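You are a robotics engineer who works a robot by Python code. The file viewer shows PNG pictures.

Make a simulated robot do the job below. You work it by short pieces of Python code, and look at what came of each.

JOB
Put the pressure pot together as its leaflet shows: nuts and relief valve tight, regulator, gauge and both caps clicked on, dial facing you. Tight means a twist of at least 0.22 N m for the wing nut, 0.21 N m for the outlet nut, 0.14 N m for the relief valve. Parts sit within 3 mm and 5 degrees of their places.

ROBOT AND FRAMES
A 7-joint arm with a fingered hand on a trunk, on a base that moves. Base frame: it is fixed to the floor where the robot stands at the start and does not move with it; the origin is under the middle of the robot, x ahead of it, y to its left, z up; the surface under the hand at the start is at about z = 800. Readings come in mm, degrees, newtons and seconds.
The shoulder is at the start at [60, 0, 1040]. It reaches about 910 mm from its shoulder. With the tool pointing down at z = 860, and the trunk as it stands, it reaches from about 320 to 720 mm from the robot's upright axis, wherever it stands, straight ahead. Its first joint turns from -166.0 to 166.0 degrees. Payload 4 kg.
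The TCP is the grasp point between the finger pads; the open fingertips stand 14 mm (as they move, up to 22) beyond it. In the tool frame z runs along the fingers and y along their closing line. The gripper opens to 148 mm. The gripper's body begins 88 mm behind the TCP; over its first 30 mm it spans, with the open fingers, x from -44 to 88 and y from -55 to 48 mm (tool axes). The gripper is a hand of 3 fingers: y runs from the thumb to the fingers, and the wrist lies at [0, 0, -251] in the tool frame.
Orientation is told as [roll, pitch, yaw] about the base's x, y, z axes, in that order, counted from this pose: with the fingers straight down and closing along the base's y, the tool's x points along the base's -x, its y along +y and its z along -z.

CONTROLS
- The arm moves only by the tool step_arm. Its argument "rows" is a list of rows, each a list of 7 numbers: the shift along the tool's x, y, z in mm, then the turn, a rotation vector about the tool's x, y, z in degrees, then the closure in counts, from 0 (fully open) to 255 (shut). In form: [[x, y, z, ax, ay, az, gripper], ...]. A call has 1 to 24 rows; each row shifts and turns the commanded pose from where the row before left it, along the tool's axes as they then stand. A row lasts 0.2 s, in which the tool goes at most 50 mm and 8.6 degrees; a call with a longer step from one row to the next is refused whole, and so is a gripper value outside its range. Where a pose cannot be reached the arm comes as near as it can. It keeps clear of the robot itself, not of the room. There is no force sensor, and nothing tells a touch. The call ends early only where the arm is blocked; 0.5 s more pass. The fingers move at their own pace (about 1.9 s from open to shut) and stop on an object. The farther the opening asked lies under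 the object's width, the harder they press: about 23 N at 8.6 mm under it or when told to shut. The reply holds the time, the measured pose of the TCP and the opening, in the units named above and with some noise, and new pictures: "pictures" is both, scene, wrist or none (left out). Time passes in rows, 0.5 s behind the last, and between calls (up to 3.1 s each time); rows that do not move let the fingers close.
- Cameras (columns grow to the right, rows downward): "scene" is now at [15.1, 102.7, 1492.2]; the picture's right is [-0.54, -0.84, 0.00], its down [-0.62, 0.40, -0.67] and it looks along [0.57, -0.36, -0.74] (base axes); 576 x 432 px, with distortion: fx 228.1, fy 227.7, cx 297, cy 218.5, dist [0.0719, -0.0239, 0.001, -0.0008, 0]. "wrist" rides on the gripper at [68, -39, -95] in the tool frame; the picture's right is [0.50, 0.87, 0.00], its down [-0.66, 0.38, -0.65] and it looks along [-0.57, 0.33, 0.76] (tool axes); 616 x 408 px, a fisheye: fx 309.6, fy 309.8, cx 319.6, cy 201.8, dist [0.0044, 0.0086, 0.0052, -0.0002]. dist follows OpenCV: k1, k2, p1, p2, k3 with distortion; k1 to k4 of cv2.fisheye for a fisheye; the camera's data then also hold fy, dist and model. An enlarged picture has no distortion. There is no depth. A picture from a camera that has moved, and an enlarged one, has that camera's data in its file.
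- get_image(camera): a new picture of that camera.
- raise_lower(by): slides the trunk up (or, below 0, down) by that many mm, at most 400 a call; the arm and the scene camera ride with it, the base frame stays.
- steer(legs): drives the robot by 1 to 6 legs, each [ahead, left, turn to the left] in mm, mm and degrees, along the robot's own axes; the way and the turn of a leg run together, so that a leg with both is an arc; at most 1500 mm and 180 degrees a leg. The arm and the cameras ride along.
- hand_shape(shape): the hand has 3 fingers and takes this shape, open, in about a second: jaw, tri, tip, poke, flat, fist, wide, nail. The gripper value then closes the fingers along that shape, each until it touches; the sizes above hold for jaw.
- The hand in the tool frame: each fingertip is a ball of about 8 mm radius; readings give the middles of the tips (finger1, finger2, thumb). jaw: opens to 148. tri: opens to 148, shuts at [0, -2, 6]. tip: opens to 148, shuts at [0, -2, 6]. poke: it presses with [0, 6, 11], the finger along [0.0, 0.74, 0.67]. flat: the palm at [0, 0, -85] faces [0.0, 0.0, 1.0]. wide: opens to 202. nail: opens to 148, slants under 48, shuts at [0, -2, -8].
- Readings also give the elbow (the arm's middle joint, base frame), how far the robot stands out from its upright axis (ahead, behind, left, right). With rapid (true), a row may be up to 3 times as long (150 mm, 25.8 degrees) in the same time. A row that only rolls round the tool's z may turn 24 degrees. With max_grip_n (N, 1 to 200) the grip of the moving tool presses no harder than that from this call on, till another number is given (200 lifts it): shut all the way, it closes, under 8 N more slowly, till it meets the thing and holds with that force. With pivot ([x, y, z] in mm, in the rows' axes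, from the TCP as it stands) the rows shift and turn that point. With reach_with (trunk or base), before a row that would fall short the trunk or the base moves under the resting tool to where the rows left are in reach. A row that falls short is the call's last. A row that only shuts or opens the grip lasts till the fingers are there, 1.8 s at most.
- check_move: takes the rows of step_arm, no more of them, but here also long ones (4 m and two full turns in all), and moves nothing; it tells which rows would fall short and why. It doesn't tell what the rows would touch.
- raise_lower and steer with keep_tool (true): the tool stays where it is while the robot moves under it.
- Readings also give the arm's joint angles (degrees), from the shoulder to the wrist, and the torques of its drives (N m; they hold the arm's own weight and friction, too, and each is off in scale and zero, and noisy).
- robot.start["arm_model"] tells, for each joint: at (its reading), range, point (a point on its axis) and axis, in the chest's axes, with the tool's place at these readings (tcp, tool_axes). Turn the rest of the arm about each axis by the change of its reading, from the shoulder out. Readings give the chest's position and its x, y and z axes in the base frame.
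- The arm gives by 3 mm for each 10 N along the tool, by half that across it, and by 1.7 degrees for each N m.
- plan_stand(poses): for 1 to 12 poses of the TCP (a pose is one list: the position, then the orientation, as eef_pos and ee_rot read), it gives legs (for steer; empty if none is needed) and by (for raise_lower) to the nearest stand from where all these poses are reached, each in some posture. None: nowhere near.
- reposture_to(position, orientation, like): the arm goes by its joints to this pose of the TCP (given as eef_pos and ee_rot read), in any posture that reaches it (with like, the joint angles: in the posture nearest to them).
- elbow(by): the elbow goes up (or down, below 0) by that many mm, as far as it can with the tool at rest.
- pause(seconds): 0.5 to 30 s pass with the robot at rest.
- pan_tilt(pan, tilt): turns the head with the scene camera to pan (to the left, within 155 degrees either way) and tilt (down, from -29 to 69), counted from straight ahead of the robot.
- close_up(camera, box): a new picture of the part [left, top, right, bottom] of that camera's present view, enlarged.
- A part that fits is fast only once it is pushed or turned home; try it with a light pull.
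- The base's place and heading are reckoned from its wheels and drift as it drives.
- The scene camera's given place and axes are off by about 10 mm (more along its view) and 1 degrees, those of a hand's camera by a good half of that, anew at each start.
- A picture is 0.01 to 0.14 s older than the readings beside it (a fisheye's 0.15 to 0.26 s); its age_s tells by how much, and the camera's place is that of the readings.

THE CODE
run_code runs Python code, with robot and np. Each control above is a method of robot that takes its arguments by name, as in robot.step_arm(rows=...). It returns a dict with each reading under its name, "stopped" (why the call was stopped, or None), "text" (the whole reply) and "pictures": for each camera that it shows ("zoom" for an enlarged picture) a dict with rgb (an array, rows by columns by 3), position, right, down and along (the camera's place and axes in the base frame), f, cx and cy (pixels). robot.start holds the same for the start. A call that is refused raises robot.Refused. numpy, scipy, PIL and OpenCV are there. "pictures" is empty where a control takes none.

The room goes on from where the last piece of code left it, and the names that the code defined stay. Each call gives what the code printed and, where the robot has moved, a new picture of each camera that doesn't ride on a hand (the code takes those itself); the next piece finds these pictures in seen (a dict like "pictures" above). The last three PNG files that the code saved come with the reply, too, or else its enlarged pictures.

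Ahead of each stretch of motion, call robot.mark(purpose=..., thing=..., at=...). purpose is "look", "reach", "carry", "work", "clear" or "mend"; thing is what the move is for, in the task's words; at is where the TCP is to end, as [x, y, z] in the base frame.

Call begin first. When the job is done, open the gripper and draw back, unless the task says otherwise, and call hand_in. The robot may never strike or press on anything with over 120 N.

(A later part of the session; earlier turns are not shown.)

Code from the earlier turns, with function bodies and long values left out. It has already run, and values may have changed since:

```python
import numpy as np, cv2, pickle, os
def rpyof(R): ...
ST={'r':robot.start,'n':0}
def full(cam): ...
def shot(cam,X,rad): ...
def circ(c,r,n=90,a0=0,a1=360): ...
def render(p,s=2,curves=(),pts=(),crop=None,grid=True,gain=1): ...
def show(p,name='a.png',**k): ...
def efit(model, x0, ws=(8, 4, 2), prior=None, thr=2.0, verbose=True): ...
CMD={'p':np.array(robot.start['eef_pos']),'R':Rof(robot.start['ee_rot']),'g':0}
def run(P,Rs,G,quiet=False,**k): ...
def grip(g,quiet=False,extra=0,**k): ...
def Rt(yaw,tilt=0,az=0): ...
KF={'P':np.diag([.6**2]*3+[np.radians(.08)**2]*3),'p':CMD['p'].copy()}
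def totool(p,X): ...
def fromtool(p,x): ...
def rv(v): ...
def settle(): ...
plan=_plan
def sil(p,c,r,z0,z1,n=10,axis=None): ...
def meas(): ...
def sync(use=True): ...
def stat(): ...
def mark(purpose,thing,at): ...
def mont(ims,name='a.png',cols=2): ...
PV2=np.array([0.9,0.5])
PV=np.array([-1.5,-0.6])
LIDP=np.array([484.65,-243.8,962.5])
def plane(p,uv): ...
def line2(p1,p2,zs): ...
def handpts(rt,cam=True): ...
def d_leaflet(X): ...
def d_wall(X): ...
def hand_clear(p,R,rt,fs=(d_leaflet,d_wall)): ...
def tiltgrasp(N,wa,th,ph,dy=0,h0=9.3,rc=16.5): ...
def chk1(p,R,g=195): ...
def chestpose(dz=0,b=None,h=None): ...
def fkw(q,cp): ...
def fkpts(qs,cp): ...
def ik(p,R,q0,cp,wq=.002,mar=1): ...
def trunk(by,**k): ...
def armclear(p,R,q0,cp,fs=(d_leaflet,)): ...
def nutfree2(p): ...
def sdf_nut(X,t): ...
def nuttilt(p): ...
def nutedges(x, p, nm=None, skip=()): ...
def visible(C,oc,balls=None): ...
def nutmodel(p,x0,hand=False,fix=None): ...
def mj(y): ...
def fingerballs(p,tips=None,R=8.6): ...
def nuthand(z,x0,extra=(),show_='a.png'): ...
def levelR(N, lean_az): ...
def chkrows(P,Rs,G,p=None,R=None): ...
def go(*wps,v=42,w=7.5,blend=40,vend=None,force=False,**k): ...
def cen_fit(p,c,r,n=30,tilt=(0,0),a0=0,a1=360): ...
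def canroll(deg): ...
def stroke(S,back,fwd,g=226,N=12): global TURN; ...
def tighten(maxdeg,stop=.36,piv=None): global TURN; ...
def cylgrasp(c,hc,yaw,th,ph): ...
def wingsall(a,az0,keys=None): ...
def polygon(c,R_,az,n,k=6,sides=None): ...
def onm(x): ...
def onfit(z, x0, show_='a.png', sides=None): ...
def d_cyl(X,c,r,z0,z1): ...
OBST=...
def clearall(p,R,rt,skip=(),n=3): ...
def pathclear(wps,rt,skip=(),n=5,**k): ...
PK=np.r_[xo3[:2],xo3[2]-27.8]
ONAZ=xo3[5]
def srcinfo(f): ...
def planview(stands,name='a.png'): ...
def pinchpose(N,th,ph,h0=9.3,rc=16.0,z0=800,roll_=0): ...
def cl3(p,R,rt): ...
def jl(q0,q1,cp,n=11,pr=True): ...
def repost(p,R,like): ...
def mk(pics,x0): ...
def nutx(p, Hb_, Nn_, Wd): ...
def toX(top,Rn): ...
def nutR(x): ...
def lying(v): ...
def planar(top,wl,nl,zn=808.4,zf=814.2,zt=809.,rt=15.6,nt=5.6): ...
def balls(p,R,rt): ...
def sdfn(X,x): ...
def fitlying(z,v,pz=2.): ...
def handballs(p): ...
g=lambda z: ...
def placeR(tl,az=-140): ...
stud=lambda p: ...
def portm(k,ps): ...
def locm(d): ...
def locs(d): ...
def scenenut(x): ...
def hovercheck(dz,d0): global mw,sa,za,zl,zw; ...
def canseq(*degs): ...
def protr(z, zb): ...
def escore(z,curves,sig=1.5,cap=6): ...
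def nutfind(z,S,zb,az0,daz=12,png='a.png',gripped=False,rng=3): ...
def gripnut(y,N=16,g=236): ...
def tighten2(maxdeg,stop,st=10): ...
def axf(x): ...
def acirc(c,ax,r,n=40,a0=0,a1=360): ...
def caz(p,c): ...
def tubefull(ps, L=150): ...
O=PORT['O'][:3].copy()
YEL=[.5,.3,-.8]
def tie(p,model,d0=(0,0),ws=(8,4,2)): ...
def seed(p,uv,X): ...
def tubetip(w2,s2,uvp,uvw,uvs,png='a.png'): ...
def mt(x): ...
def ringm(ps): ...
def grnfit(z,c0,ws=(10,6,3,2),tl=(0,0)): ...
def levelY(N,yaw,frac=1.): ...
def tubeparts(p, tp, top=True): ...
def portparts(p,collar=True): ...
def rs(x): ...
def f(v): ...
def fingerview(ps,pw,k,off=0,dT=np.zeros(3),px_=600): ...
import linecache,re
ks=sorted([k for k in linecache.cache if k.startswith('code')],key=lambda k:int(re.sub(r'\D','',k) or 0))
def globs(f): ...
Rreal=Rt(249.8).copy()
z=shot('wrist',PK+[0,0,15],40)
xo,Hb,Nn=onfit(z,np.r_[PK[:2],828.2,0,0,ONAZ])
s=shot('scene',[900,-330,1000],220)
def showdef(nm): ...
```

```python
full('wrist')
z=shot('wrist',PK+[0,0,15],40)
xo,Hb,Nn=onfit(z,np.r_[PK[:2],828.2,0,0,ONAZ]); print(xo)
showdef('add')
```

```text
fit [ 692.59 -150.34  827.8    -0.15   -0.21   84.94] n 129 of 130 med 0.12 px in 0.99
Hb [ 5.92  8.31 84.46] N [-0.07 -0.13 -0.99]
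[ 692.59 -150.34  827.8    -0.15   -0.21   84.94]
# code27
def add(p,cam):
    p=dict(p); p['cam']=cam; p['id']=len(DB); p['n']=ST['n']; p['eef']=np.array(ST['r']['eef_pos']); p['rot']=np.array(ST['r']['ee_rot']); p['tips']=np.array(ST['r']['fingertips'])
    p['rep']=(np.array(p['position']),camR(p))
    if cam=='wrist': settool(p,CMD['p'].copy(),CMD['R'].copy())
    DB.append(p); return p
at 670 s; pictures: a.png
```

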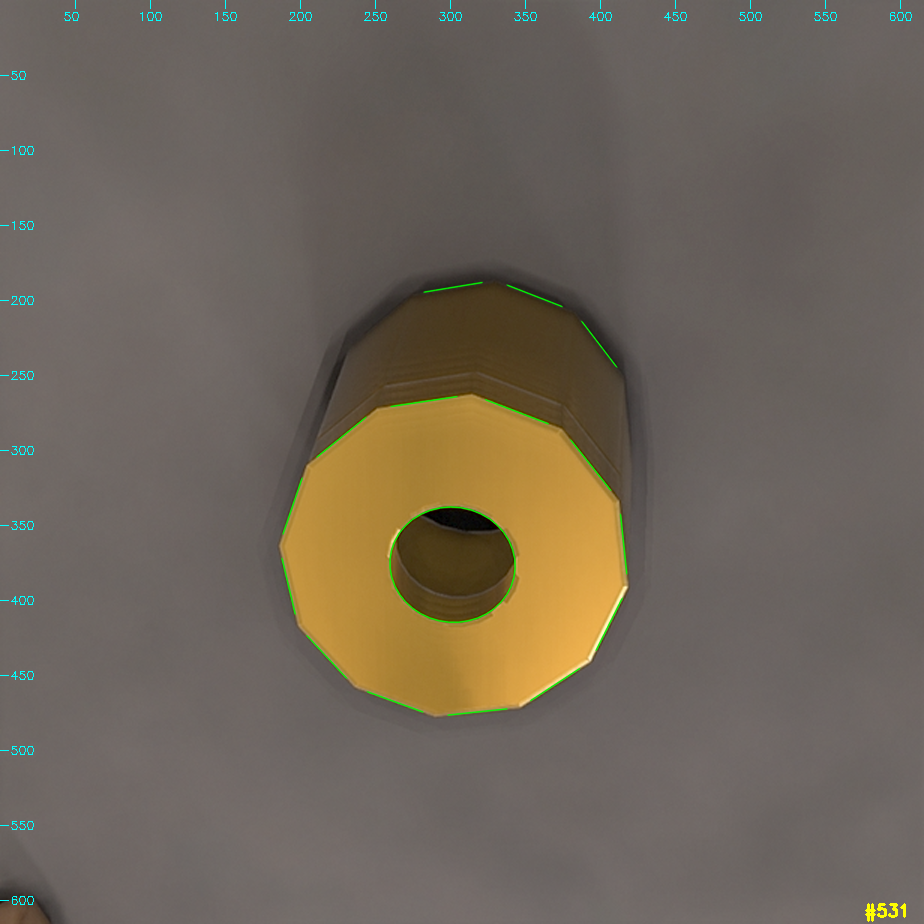

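```python
c=xo[:3]; ac=caz(z,c)
t=efit(lambda t:[(z,circ(c-[0,0,t[0]],5.59,20,ac+180-50,ac+180+50),0)],[5.],ws=(8,4,2),thr=.6)
rb=efit(lambda t:[(z,circ(c-[0,0,27.8],t[0],20,ac+180-20,ac+180+20),0)],[10.],ws=(14,6,2),thr=.6)
show(z,'a.png',s=4,crop=[130,190,280,310],gain=1.8,curves=[circ(c-[0,0,t[0]],5.59),circ(c-[0,0,27.8],rb[0])])
for yw in (99.9,129.9,159.9):
    print(yw,sorted((round(v,1),k) for k,v in clearall(np.r_[c[:2],828],Rt(yw),30,skip=('onut',)).items())[:3])
print(PV2,PV)
```

```text
fit [5.12] n 20 of 20 med 0.07 px in 1.00
fit [7.55] n 15 of 20 med 0.58 px in 0.53
99.9 [(13.7, 'table'), (38.4, 'leaflet'), (63.5, 'flange')]
129.9 [(13.7, 'table'), (20.9, 'leaflet'), (63.5, 'flange')]
159.9 [(13.7, 'table'), (21.1, 'leaflet'), (63.5, 'flange')]
[0.9 0.5] [-1.5 -0.6]
at 670 s; pictures: a.png
```

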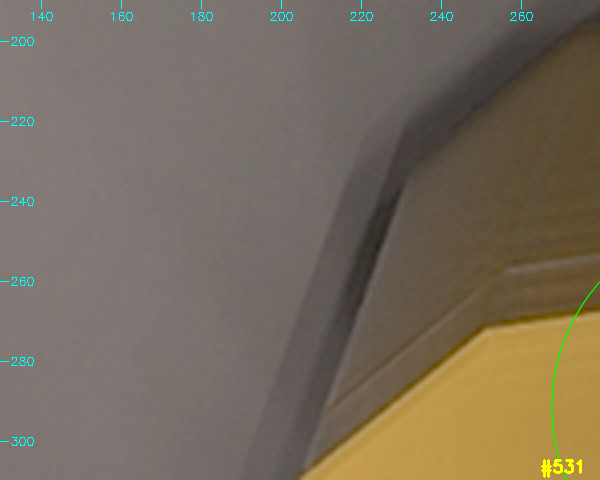

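```python
z2=shot('wrist',c,12)
rb=efit(lambda t:[(z2,circ(c-[0,0,27.8],t[0],20,ac+180-18,ac+180+18),0)],[10.],ws=(14,6,2),thr=.6)
show(z2,'a.png',s=1.5,gain=1.8,curves=[circ(c-[0,0,5.0],5.59),circ(c-[0,0,27.8],rb[0])])
```

```text
fit [9.9] n 20 of 20 med 0.21 px in 1.00
at 670 s; pictures: a.png
```

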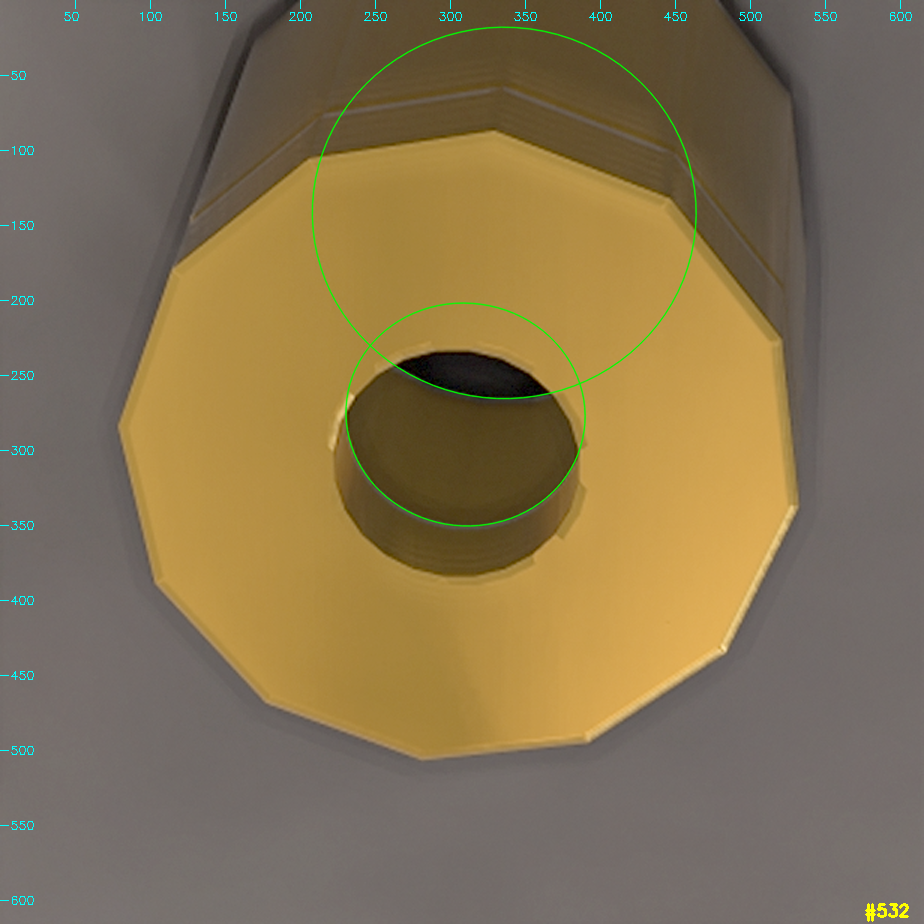

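```python
ON=np.r_[xo[:2],xo[2]-27.8]; RN=Rt(129.9); pg=np.r_[ON[:2],xo[2]-7+6]
mark('reach','outlet nut',pg)
wps=[(pg+[0,0,22],RN,150),(pg,RN,176)]
print(pathclear(wps,None,skip=('onut',),v=9,blend=10))
go(*wps,v=9,w=4,vend=4,blend=10,quiet=True); settle(); sync()
z=shot('wrist',ON+[0,0,16],40); xo1,Hb,Nn=onfit(z,xo); print(totool(z,xo1[:3])); stat()
```

```text
9 [(12.5, 'table'), (20.2, 'leaflet'), (50.3, 'flange'), (51.9, 'wnB'), (60.6, 'reg')]
[(12.5, 'table'), (20.2, 'leaflet'), (50.3, 'flange'), (51.9, 'wnB'), (60.6, 'reg')]
fit [ 693.51 -150.18  828.44   -0.01   -0.32   85.02] n 122 of 130 med 0.18 px in 0.97
Hb [ 0.63 -0.74 26.04] N [-0.  0. -1.]
[ 0.52 -0.62 -1.76]
t 672.4 pos [ 693.12 -149.52  826.2 ] rot [  0.     0.   129.76] err [ 0.42  0.66 -0.48] [-0.   0.  -0.1] gap 47.2 g 176 
  q [-46.0, 67.9, -37.2, 61.8, 39.4, 61.8, 144.1] tq [0.12, -20.16, -3.97, -5.24, -0.01, -0.01, -0.01] 
  tips [[23.5, 13.8, 4.6], [-24.8, 14.8, 5.1], [-0.8, -32.1, 5.9]] chest [78.2, -383.3, 1105.6]
at 672 s; pictures: scene, a.png
```

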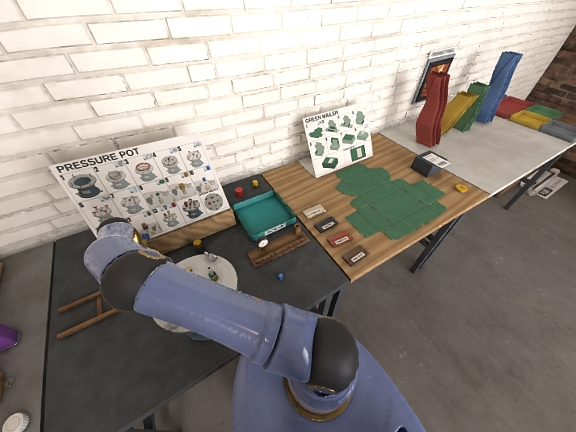

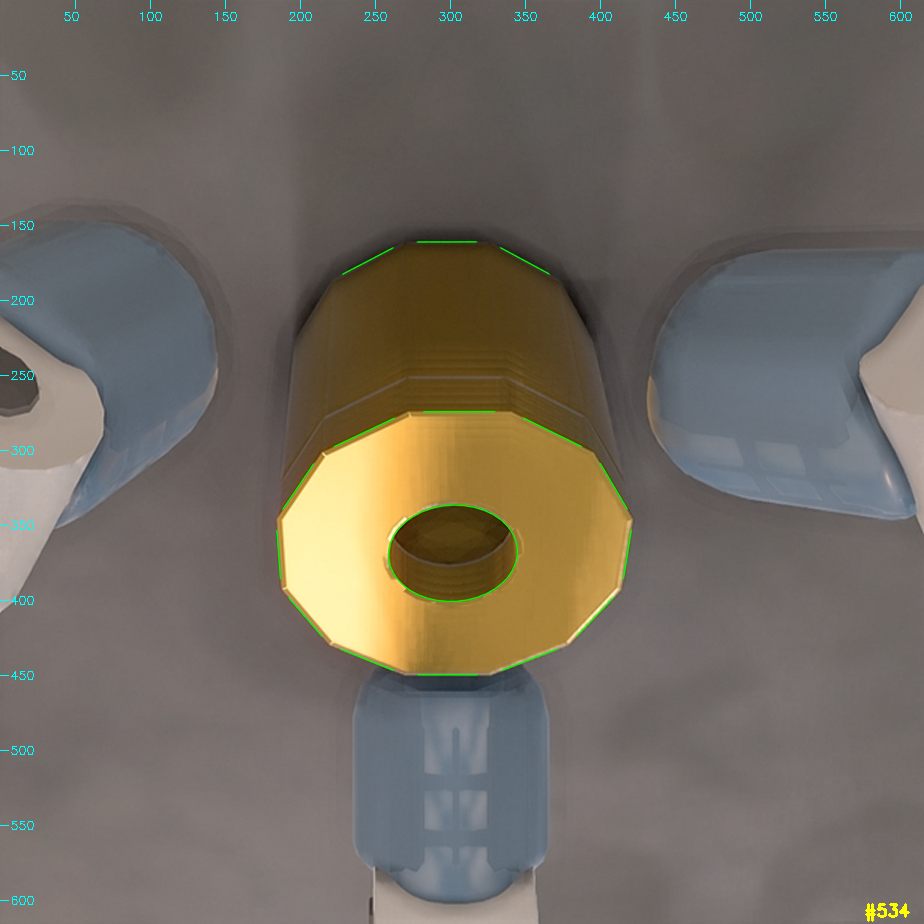

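```python
grip(220,max_grip_n=10); settle()
z=shot('wrist',ON+[0,0,16],40); xo2,Hb,Nn=onfit(z,xo1); print(totool(z,xo2[:3])); stat()
```

```text
t 673.7 pos [ 693.22 -149.72  826.2 ] rot [  0.     0.1  129.76] err [ 0.52  0.46 -0.48] [-0.08 -0.06 -0.1 ] gap 25.7 g 220 
  q [-46.0, 67.9, -37.2, 61.8, 39.4, 61.8, 144.1] tq [-0.24, -20.1, -3.7, -5.02, 0.07, 0.03, -0.01] 
  tips [[17.3, 10.3, 6.3], [-18.3, 10.1, 5.9], [0.3, -21.8, 6.5]] chest [78.2, -383.4, 1105.6] 
fit [ 691.76 -149.63  827.4    -0.51   -0.93   84.33] n 115 of 130 med 0.52 px in 0.57
Hb [-0.54  0.18 27.08] N [-0.02  0.01 -1.  ]
[-1.02  0.36 -0.71]
t 674.2 pos [ 693.02 -149.52  825.9 ] rot [  0.     0.   129.76] err [ 0.32  0.66 -0.78] [-0.   0.  -0.1] gap 27.6 g 220 
  q [-46.0, 67.9, -37.2, 61.8, 39.4, 61.7, 144.1] tq [0.04, -20.1, -4.11, -5.65, -0.02, 0.04, 0.02] 
  tips [[17.3, 10.3, 6.3], [-17.1, 10.5, 5.3], [-0.9, -22.1, 5.4]] chest [78.2, -383.3, 1105.5]
at 674 s; pictures: scene, a.png
```

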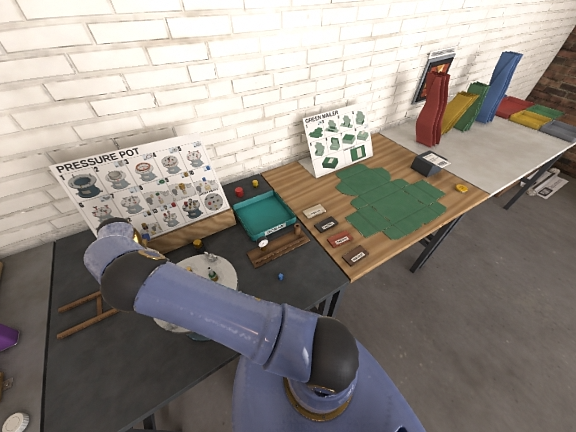

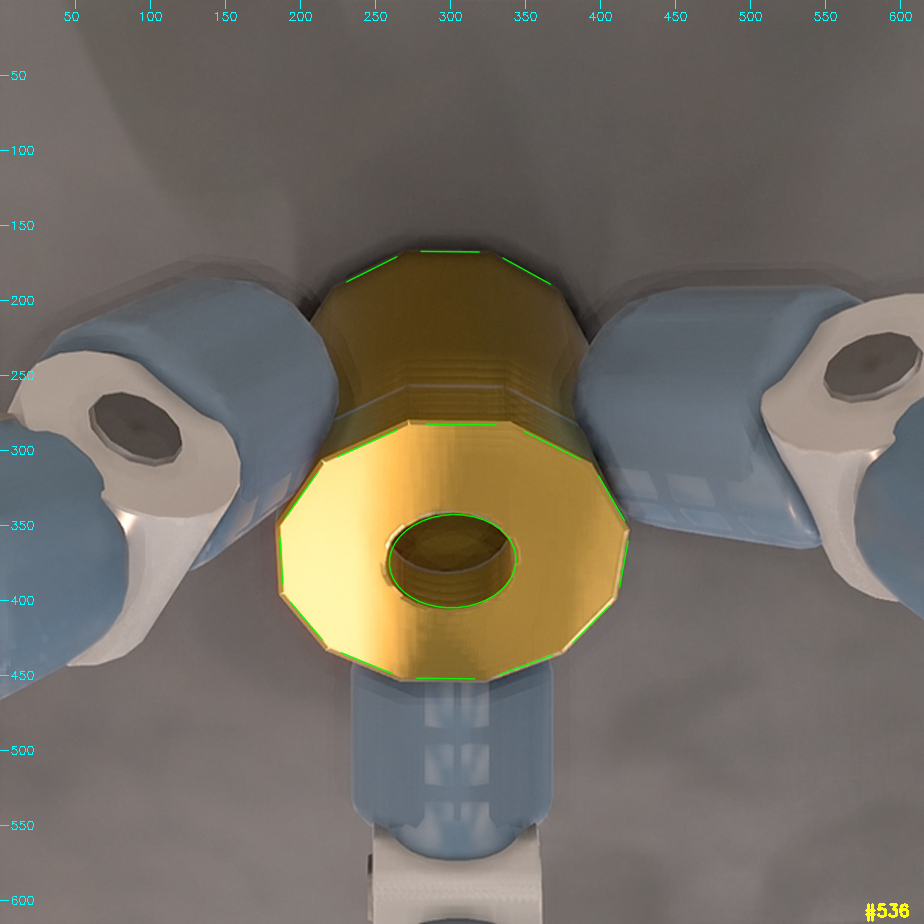

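```python
TOP=O+[0.6,-0.7,40.]
RO=Rt(234); Hb=np.array([-.3,.2,26.6]); hov=TOP+[1.2,-1.0,6]-RO@Hb
p0=CMD['p'].copy()
wps=[(p0+[-4,-3,60],Rt(135),220),([675,-163,1030],Rt(170),220),([570,-235,1085],Rt(208),220),(hov+[0,0,22],RO,220),(hov,RO,220)]
print(pathclear(wps,21,skip=('onut',),blend=35,v=36))
P_,Rs_,G_=plan(wps,blend=35,v=36); B_=np.array([a_+b_@Hb for a_,b_ in zip(P_,Rs_)])
print({k:round(float(np.min(d_cyl(B_,*OBST[k]))-16),1) for k in ('flange','wnB','wnA','knob','G')}, chkrows(P_,Rs_,G_))
mark('carry','outlet nut',np.r_[O[:2],1000])
go(*wps,blend=35,v=36,vend=3); settle(); sync()
z=shot('wrist',TOP+[0,0,-5],45); s2=shot('scene',O+[0,0,35],50)
xo3,Hb3,Nn3=onfit(z,np.r_[fromtool(z,Hb+[0,0,-27.8]),0,0,84.8+104.2],show_=None)
mont([render(z,s=1.4,curves=[circ(xo3[:3],5.59),circ(O,9.45),circ(O+[0,0,10],9.04)],gain=1.3),render(s2,s=1.7,curves=[circ(TOP,5),circ(O,9.45),circ(fromtool(z,Hb3),15.5)])],'a.png')
```

```text
18 [(21.2, 'tube'), (30.6, 'table'), (32.0, 'leaflet'), (46.2, 'wnB'), (47.5, 'knob')]
[(21.2, 'tube'), (30.6, 'table'), (32.0, 'leaflet'), (46.2, 'wnB'), (47.5, 'knob')]
{'flange': 47.7, 'wnB': 44.3, 'wnA': 43.3, 'knob': 31.5, 'G': 59.4} every row is in reach
t 678.2 pos [ 482.86 -296.99 1054.4 ] rot [   0.2     0.2  -126.14] err [ 1.4  -0.02  1.15] [ 0.04 -0.28 -0.14] gap 28.4 g 220 
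  q [-52.4, 4.4, -34.0, 117.4, 2.8, 58.7, 48.2] tq [-0.15, -7.95, -0.48, -6.9, -0.09, 0.09, 0.03] 
  tips [[15.8, 9.3, 4.7], [-18.0, 9.5, 5.4], [0.2, -22.7, 5.6]] chest [78.1, -383.4, 1106.0] 
fit [ 480.09 -296.47 1055.5    -0.7    -0.64  187.76] n 129 of 130 med 0.15 px in 0.94
Hb [-0.64 -1.02 25.67] N [ 0.   -0.02 -1.  ]
montage scaled 0.9448416751787538
at 679 s; pictures: scene, a.png
```

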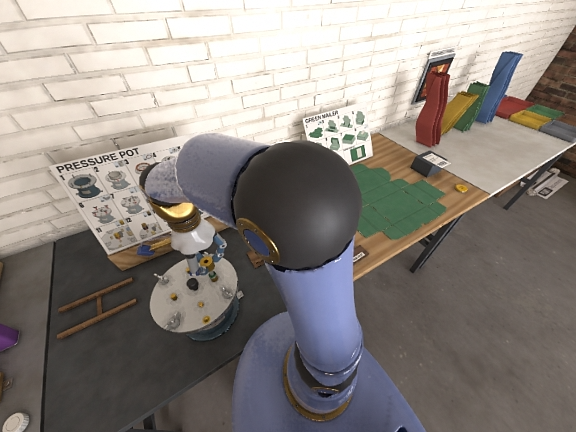

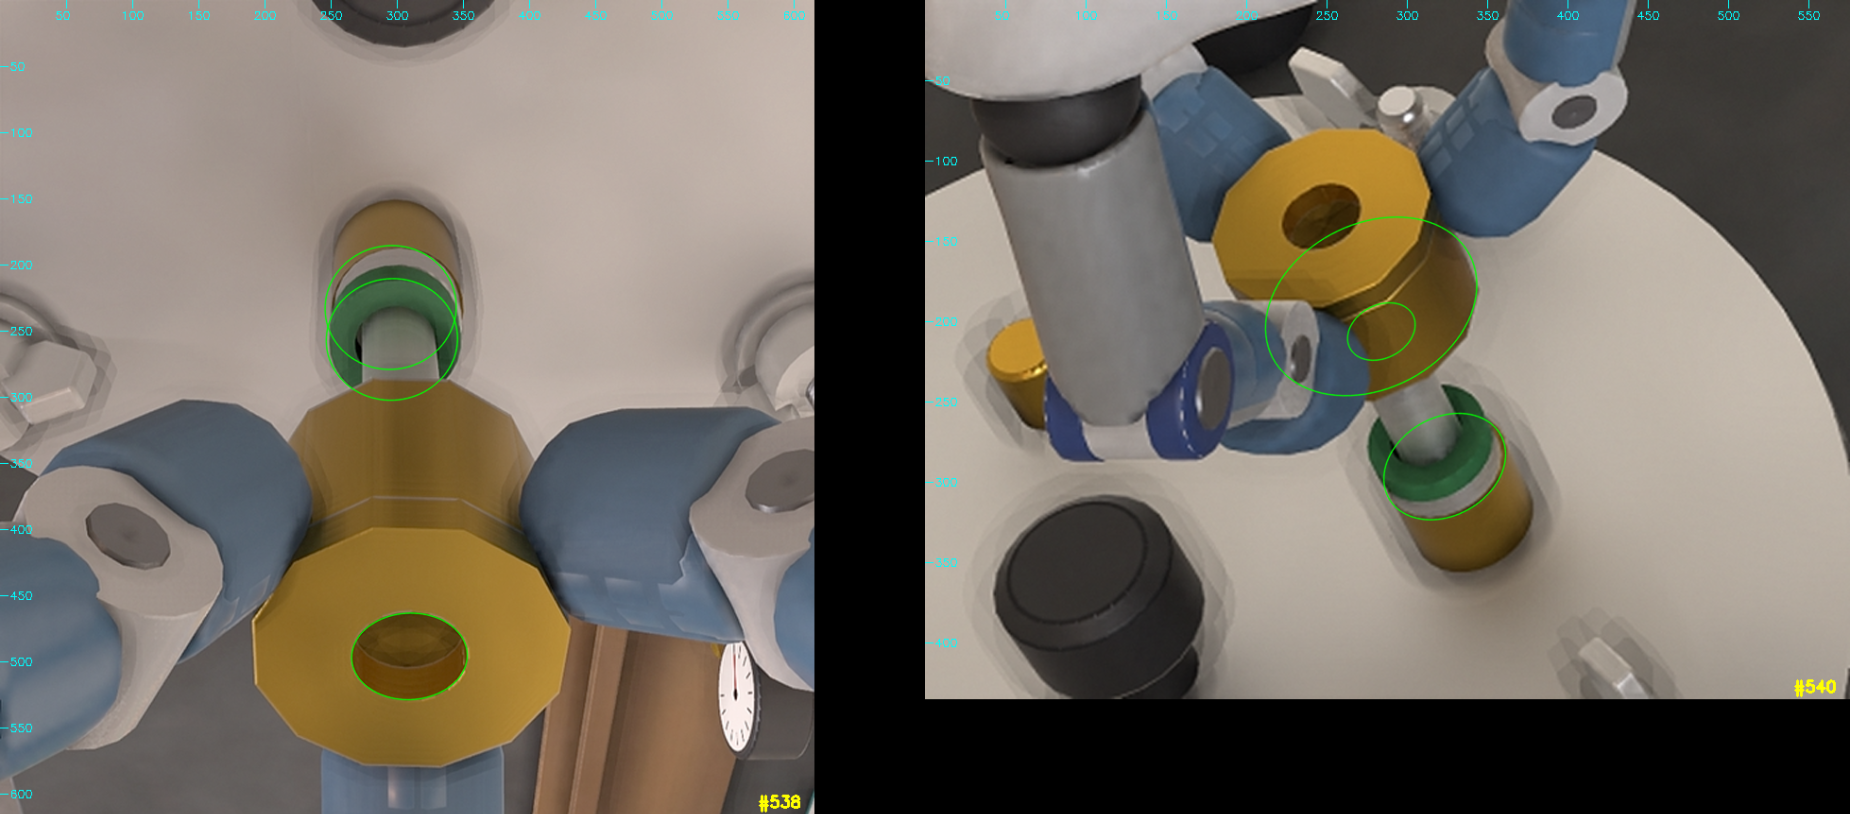

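```python
def nutparts(p,x,x0=None,full_=True):
    Q=rv([x[3],x[4],0]); f=lambda P:x[:3]+P@Q.T; x0=x if x0 is None else x0
    ac=caz(p,x0); k0=int(np.floor(((ac-x0[5])%360)/30))
    out=[(p,f(c_),0) for c_ in polygon([0,0,0],15.66,x[5],12)]+[(p,f(circ([0,0,0],5.59,40)),0)]
    if full_: out+=[(p,f(c_),0) for c_ in polygon([0,0,-27.8],15.66,x[5],12,sides=[(k0+i)%12 for i in ((-1,0,1) if p['cam']=='wrist' else (0,1,2))])]
    return out
def ringparts(p):
    a=caz(p,O); return [(p,circ([O[0],O[1],962.6],9.44,20,a-60,a+60),0,YEL)]+[(p,s_,0,YEL) for s_ in sil(p,O,9.44,965,978,10)]+[(p,circ(O,9.44,20,a-60,a+60),0,YEL)]
ds=tie(s2,lambda:ringparts(s2)); dw=tie(z,lambda:ringparts(z),d0=(-.5,-.3),ws=(10,6,3,2))
x0=xo3+np.r_[dw,0,0,0,0]
xw=efit(lambda x:nutparts(z,x,x0),x0,ws=(6,3,2),thr=1.)
xs=efit(lambda x:nutparts(s2,x,x0),x0,ws=(8,4,2),thr=1.,prior=lambda x:[(x[2]-x0[2])/.3])
xj=efit(lambda x:nutparts(s2,x,x0)+nutparts(z,x,x0),x0,ws=(6,3,2),thr=1.)
def tubelow(p,t):
    ax=np.r_[t[2:4]-t[:2],35.]; ax/=np.linalg.norm(ax); c=np.r_[t[:2],O[2]+5]
    return [(p,s_,0) for s_ in sil(p,c,5.0,9,19 if p['cam']=='wrist' else 22,12,ax)]
tt=efit(lambda t:tubelow(s2,t)+tubelow(z,t),np.r_[O[:2],O[:2]],ws=(6,3,2),thr=.8,prior=lambda t:np.r_[(t[:2]-O[:2])/.3,(t[2:]-TOP[:2])/1.])
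print('tube',tt-np.r_[O[:2],O[:2]],'nut',xj[:3]-O,xj[3:])
mont([render(z,s=1.4,curves=[k[1] for k in nutparts(z,xj)+ringparts(z)+tubelow(z,tt)],gain=1.3),render(s2,s=2.2,crop=[100,40,480,400],curves=[k[1] for k in nutparts(s2,xj)+ringparts(s2)+tubelow(s2,tt)])],'a.png')
```

```text
fit [-0.27  0.18] n 57 of 60 med 0.45 px in 0.67
fit [-0.89  0.46] n 59 of 60 med 0.30 px in 0.83
fit [ 479.2  -296.02 1055.49   -0.71   -0.62  187.69] n 129 of 130 med 0.15 px in 0.92
fit [ 481.13 -296.04 1051.73   -0.96   -0.84  187.32] n 126 of 130 med 0.19 px in 0.94
fit [ 479.18 -296.24 1055.22   -0.91   -0.48  187.68] n 218 of 260 med 0.26 px in 0.64
fit [ 479.57 -295.52  479.96 -294.88] n 46 of 48 med 0.21 px in 0.91
tube [-0.07  0.11  0.32  0.75] nut [-0.46 -0.61 74.57] [ -0.91  -0.48 187.68]
at 679 s; pictures: a.png
```

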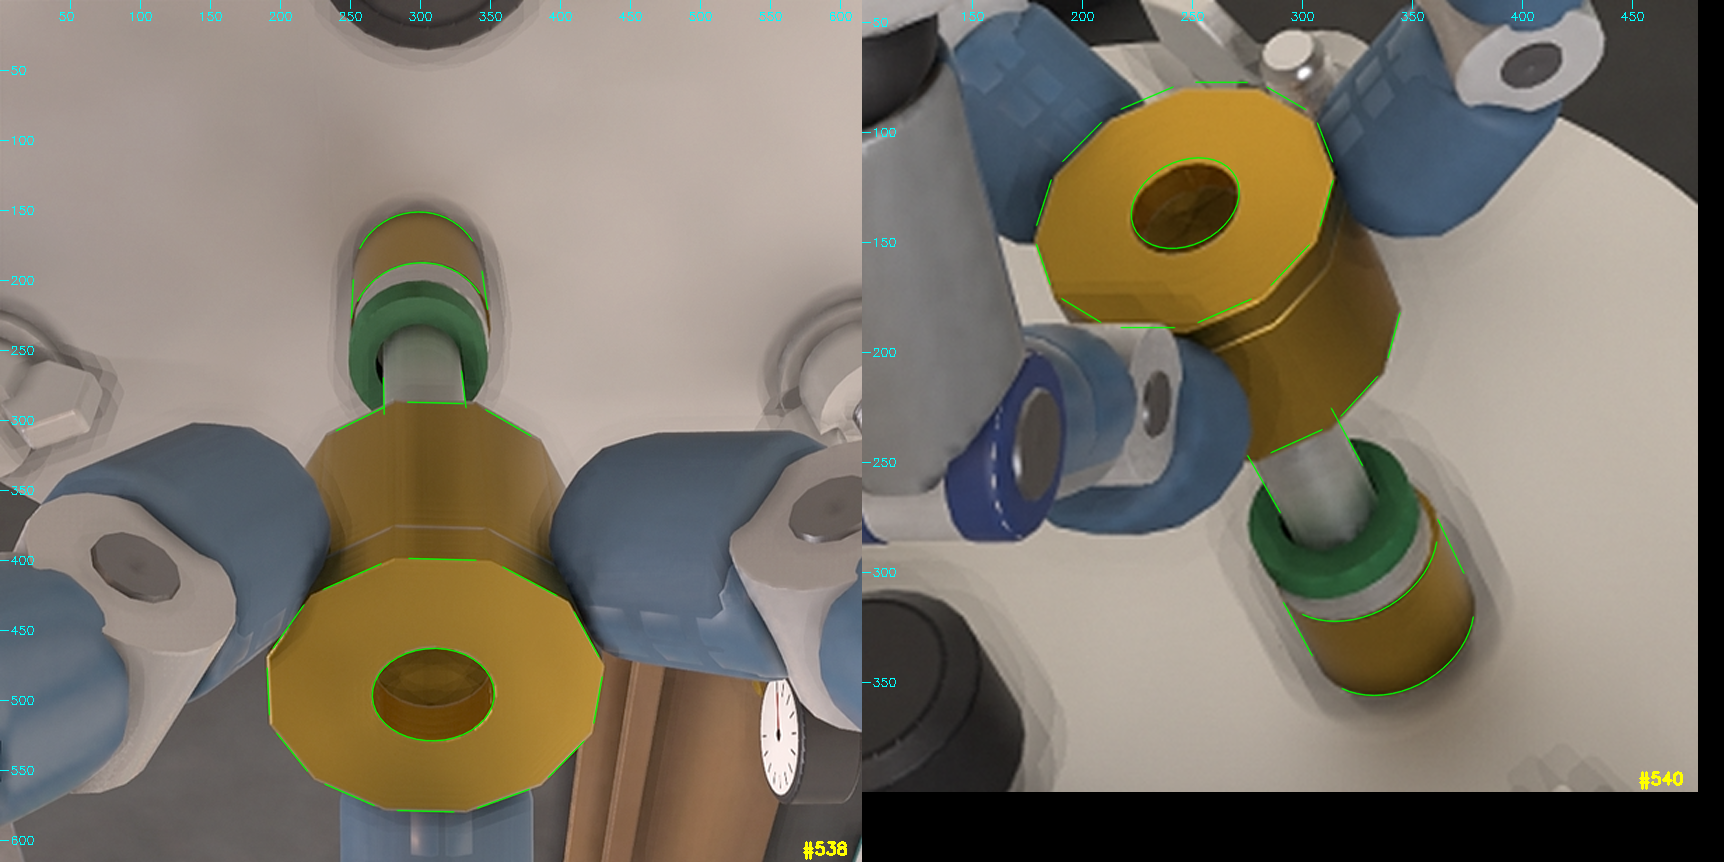

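```python
def shiftlevel(c,dxyz,tilt,frac=1.):
    # rotate the hand about point c (CMD frame) to undo tilt, then shift
    Q=rv([-tilt[0]*frac,-tilt[1]*frac,0]); return c+Q@(CMD['p']-c)+dxyz, Q@CMD['R']
ctop=xo3[:3].copy()
p1,R1=shiftlevel(ctop,np.array([.2+.44,0+.41,0]),(-.85,-.62),.9)
t0=np.array(ST['r']['joint torques'])
go((p1+[0,0,-5],R1,220),(p1+[0,0,-27],R1,220),(p1+[0,0,-35],R1,220),v=7,vend=1.5,blend=4,quiet=True)
print(np.array(ST['r']['joint torques'])-t0); stat(); settle()
z=shot('wrist',O+[0,0,28],36); s2=shot('scene',O+[0,0,25],45)
xo4,Hb4,Nn4=onfit(z,np.r_[fromtool(z,Hb3+27.8*Nn3),0,0,187.7],show_=None)
mont([render(z,s=1.4,curves=[circ(xo4[:3],5.59)],gain=1.3),render(s2,s=2.2,crop=[100,40,480,400])],'a.png')
```

```text
[ 0.04 -0.73 -0.17  0.61  0.03 -0.06 -0.01]
t 680.4 pos [ 482.54 -295.9  1018.8 ] rot [  -0.6     0.3  -126.14] err [0.34 0.54 0.44] [-0.15 -0.21 -0.12] gap 27.6 g 220 
  q [-50.8, 8.4, -33.5, 120.2, 6.4, 53.3, 44.8] tq [0.15, -8.13, -0.63, -6.0, 0.02, -0.03, -0.02] 
  tips [[15.8, 9.3, 4.7], [-18.0, 9.5, 5.4], [0.2, -22.7, 5.6]] chest [78.2, -383.4, 1106.0] 
fit [ 480.7  -295.99 1020.51    0.2     0.06  187.88] n 115 of 130 med 0.14 px in 0.95
Hb [-0.6  -1.17 25.67] N [ 0.   -0.01 -1.  ]
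at 681 s; pictures: scene, a.png
```

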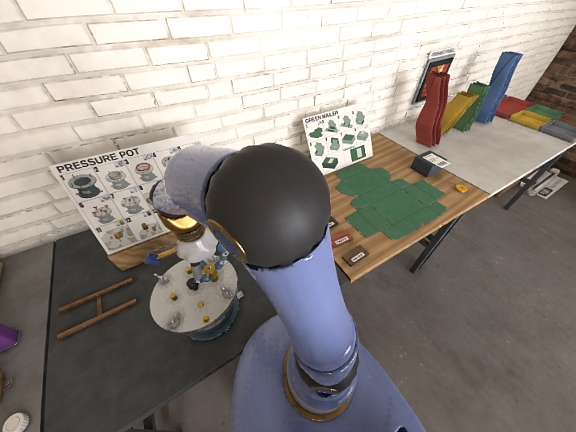

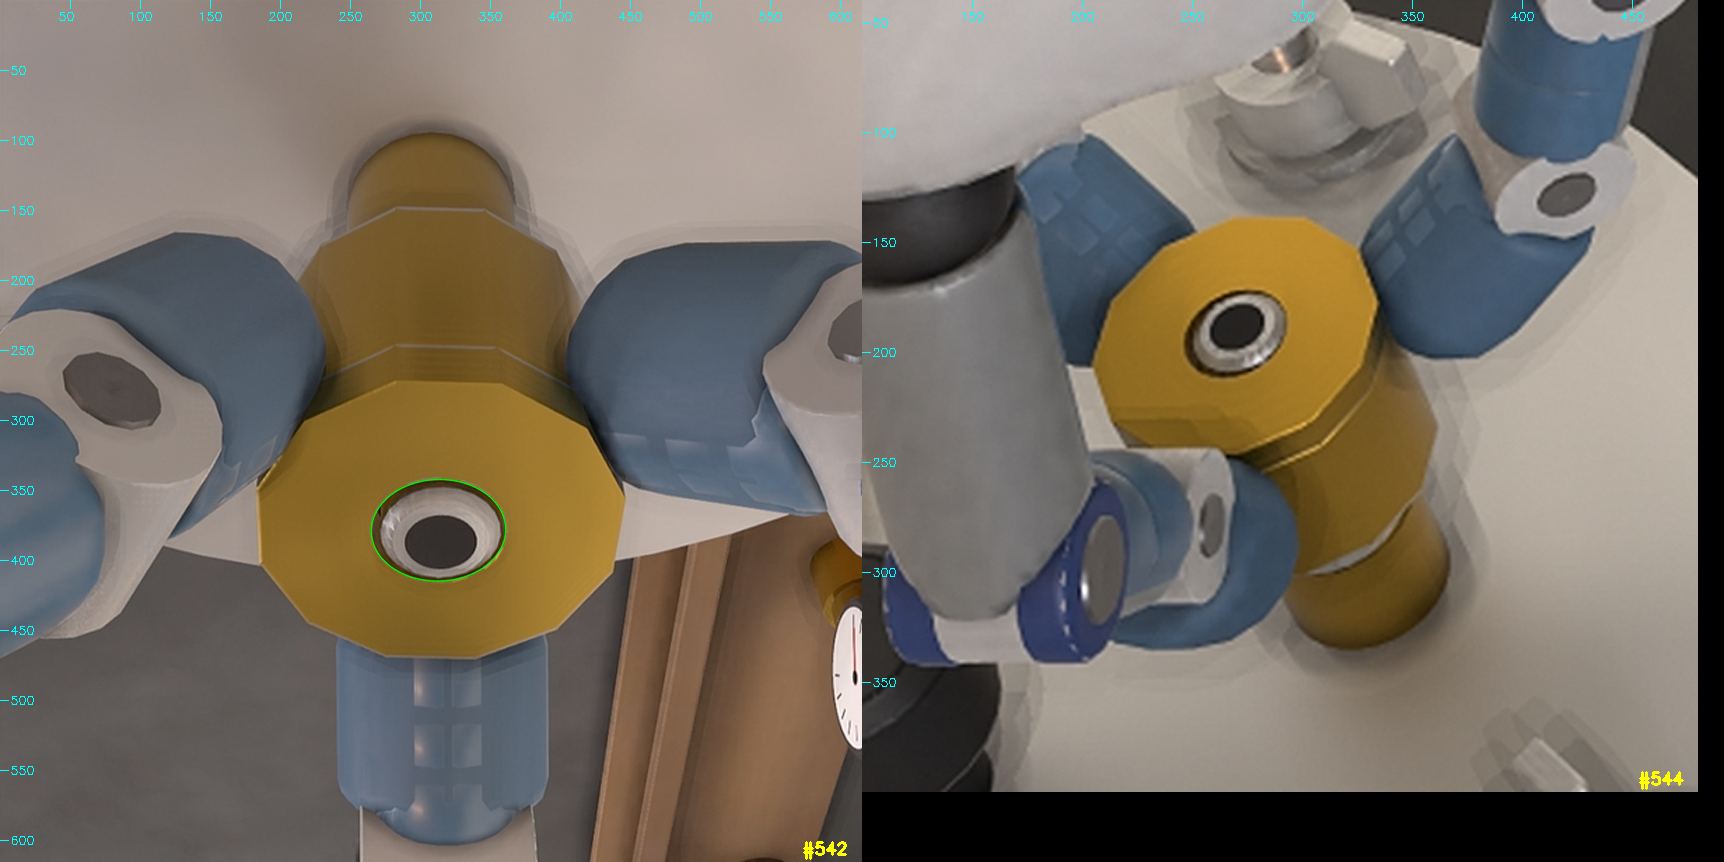

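```python
def vforce():
    # vertical force on the tool from the joint torques, with the arm's own Jacobian
    r=ST['r']; return np.array(r['joint torques'])
def down(d,n=None,quiet=False,**k):
    n=n or max(1,int(np.ceil(d/2.5))); p=CMD['p'].copy()
    run(np.array([p+[0,0,-d*(i+1)/n] for i in range(n)]),[CMD['R']]*n,[CMD['g']]*n,quiet=True,**k)
    r=ST['r']
    if not quiet: print('z %.1f'%CMD['p'][2],'err',np.round(meas()[0]-CMD['p'],1),'tq',r['joint torques'])
    return r['joint torques']
mark('carry','outlet nut',np.r_[O[:2],1000])
tb=ST['r']['joint torques']; print(tb)
for d in (5,5,4,2.5,2.5,2,2):
    t=down(d)
    if t[1]-tb[1]>0.9 or t[3]-tb[3]>1.2: break
z=shot('wrist',O+[0,0,15],36); s2=shot('scene',O+[0,0,18],45)
xo5,Hb5,Nn5=onfit(z,np.r_[fromtool(z,Hb3+27.8*Nn3),0,0,187.7],show_=None)
mont([render(z,s=1.4,curves=[circ(xo5[:3],5.59)],gain=1.3),render(s2,s=2.2,crop=[100,40,480,400])],'a.png')
```

```text
[0.12, -8.5, -0.75, -6.31, 0.0, 0.05, -0.01]
z 1013.4 err [-0.1 -0.3  0. ] tq [0.18, -8.08, -0.5, -6.52, 0.08, -0.05, -0.05]
z 1008.4 err [ 0.4 -1.9 -0.4] tq [0.01, -8.09, -0.65, -6.43, 0.02, 0.06, -0.01]
z 1004.4 err [0.7 0.1 0.3] tq [0.21, -8.66, -0.82, -5.97, -0.05, -0.01, -0.02]
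z 1001.9 err [ 1.   0.7 -0.1] tq [0.17, -8.88, -0.84, -5.96, -0.05, 0.05, -0.01]
z 999.4 err [-0.9 -1.3 -0.2] tq [-0.34, -8.77, -0.28, -5.83, 0.13, 0.2, 0.04]
z 997.4 err [-1.1 -1.3  1.3] tq [-0.25, -7.27, -0.31, -5.11, 0.27, 0.07, -0.02]
fit [ 480.8  -296.43  999.72    0.76    0.14  187.67] n 103 of 130 med 0.12 px in 0.89
Hb [-0.69 -1.02 25.45] N [-0.   -0.01 -1.  ]
at 685 s; pictures: scene, a.png
```

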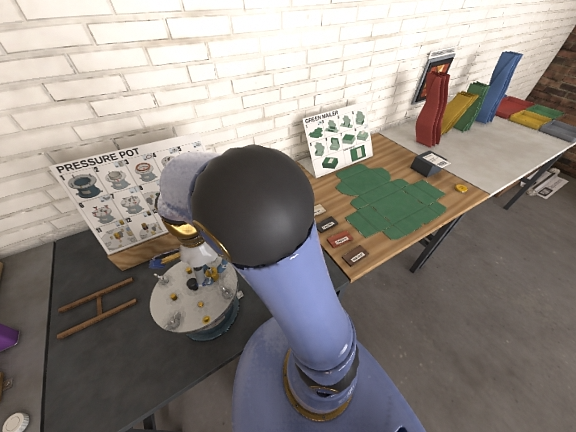

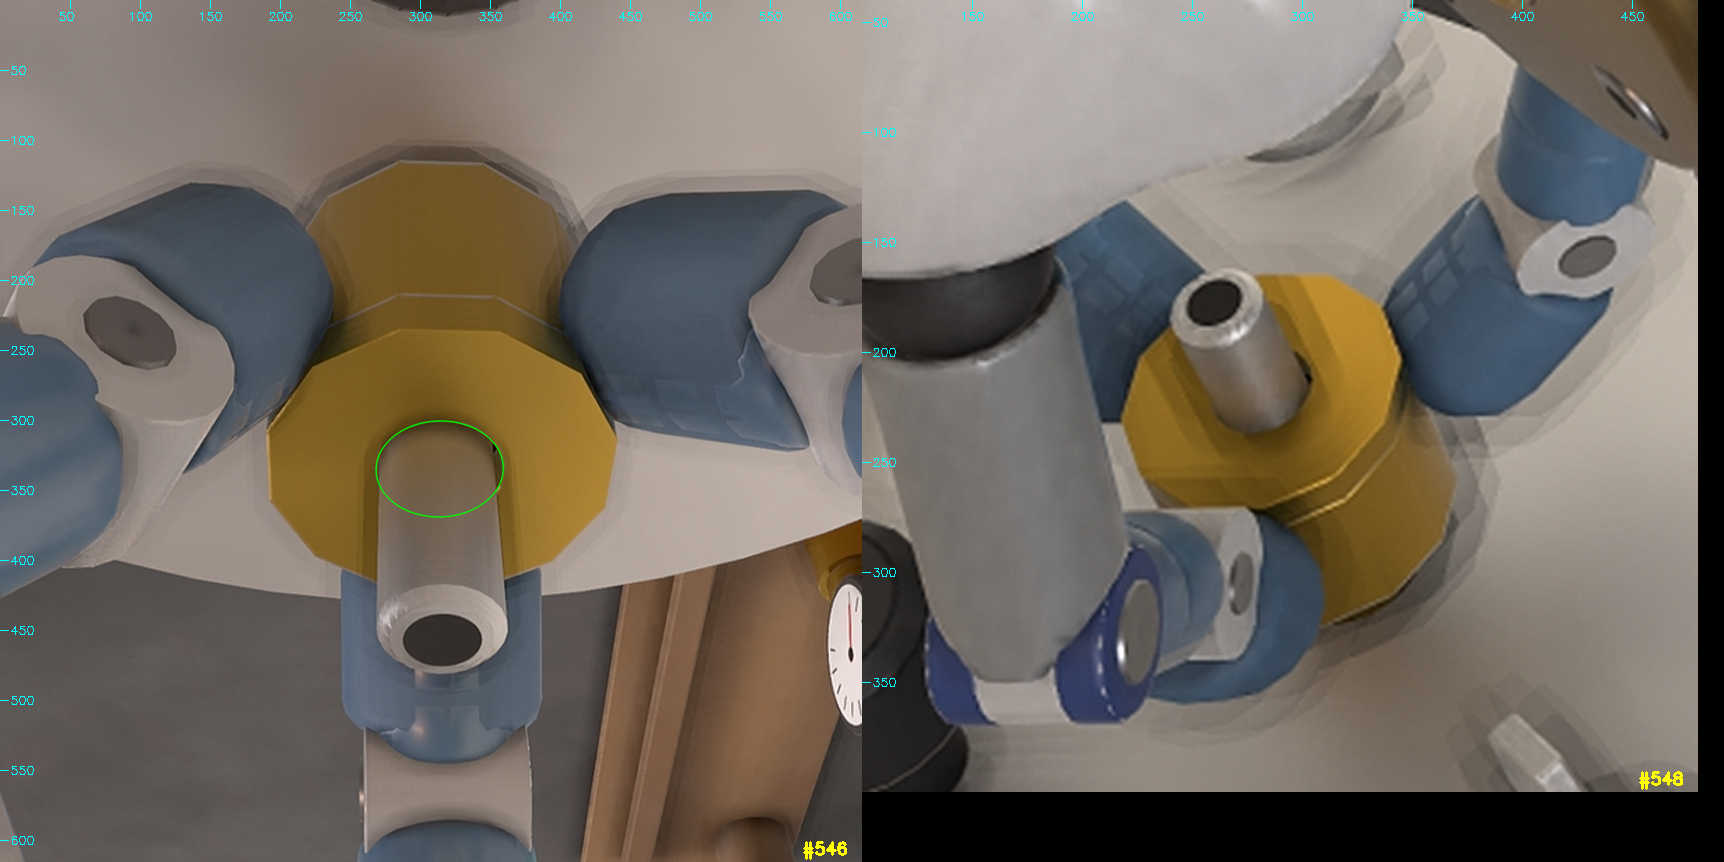

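```python
mark('work','outlet nut',np.r_[O[:2],1006])
PO=np.array([-.65,-1.1]); OC=np.array([480.8,-296.3])   # nut centre in the tool frame; nut axis in the commanded frame
def place(c,piv,zt,R=None):
    R=CMD['R'] if R is None else R; p=np.r_[c[:2],0]-R@np.r_[piv,0]; p[2]=zt; return p
yaw=rpyof(CMD['R'])[2]; Ru=Rt(yaw)
run([CMD['p']+[0,0,1.2],CMD['p']+[0,0,1.2],place(OC,PO,1004,Ru),place(OC,PO,1012,Ru)],[CMD['R'],CMD['R'],Ru,Ru],[200,190,190,190],quiet=True); settle()
z=shot('wrist',O+[0,0,15],36)
xo6,_,_=onfit(z,xo5+[0,0,.8,0,0,0],show_=None); print(xo6, totool(z,xo6[:3])); stat()
show(z,'a.png',s=1.4,curves=[k[1] for k in nutparts(z,xo6)],gain=1.3)
print(canseq(-210,330)); print(canseq(-210,360))
```

```text
fit [ 480.78 -296.69 1001.35    0.32    0.06  187.69] n 107 of 130 med 0.17 px in 0.82
Hb [-0.87 -1.   38.45] N [-0.  0. -1.]
[ 480.78 -296.69 1001.35    0.32    0.06  187.69] [-0.98 -0.88 10.65]
t 687.3 pos [ 481.84 -295.6  1011.  ] rot [  -0.2     0.1  -126.04] err [-0.23  0.82 -1.  ] [ 0.2   0.1  -0.02] gap 39.3 g 190 
  q [-50.6, 8.8, -33.1, 121.0, 6.3, 51.7, 45.0] tq [0.12, -8.02, -0.75, -5.84, -0.01, 0.0, -0.01] 
  tips [[23.0, 13.3, 4.8], [-22.1, 12.8, 4.7], [-0.1, -27.6, 6.0]] chest [78.1, -383.4, 1106.0] 
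every row is in reach
every row is in reach
at 687 s; pictures: scene, a.png
```

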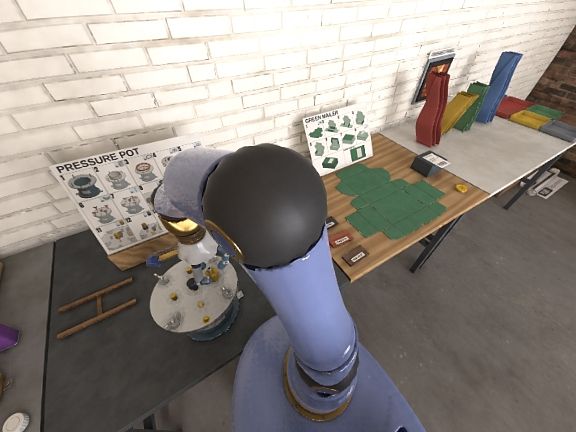

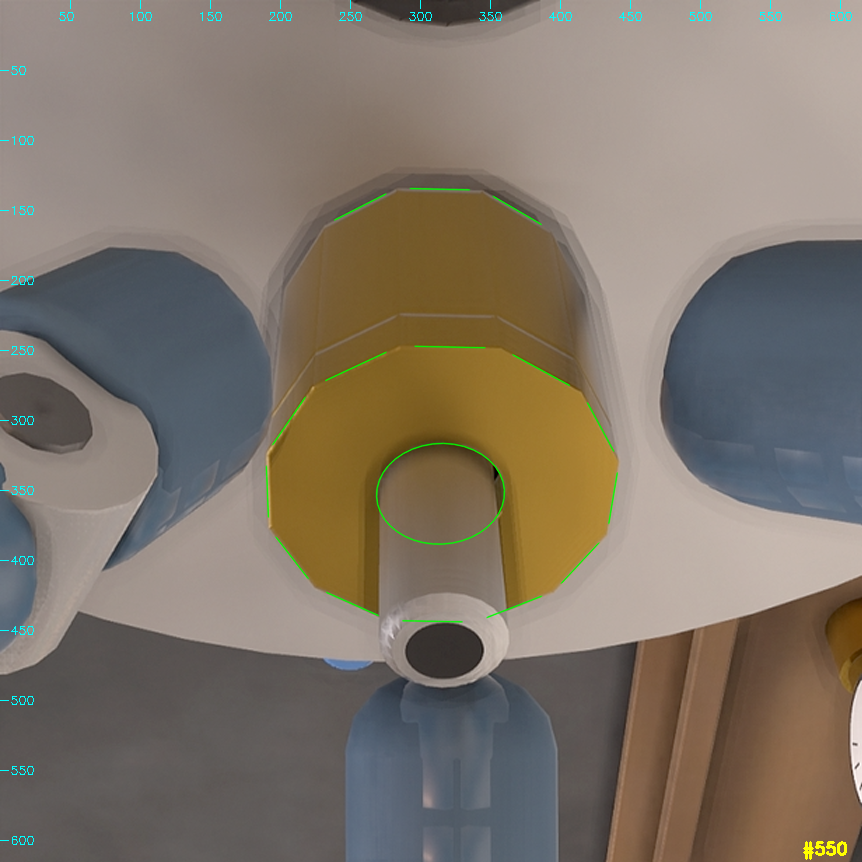

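```python
KN=np.r_[LIDP[:2],1001.]
zk=shot('wrist',KN+[0,-10,0],45); s2=shot('scene',(O+KN)/2+[0,0,5],50)
dd=xo6[:2]-O[:2]
def km(x): return [(zk,circ(x[:3],x[3],50),0),(zk,circ(x[:3]-[0,0,x[5]],x[4],50),0)]
xk=efit(km,np.r_[KN[:2]+dd,1001,10.6,12.9,2.3],ws=(10,6,3),thr=.5,prior=lambda x:np.r_[(x[:2]-KN[:2]-dd)/.3,(x[4]-12.9)/.05,(x[5]-2.3)/.5])
mont([render(zk,s=1.4,curves=[k[1] for k in km(xk)],gain=1.6),render(s2,s=1.7,curves=[circ(KN,10.6),circ(KN-[0,0,2.3],12.9),circ(np.r_[O[:2],1000.65],15.6),circ(O+[0,0,40],4)],gain=1.3)],'a.png')
```

```text
fit [ 485.5  -244.18 1006.41   10.19   12.9     7.64] n 90 of 100 med 0.27 px in 0.76
montage scaled 0.9448416751787538
at 687 s; pictures: a.png
```

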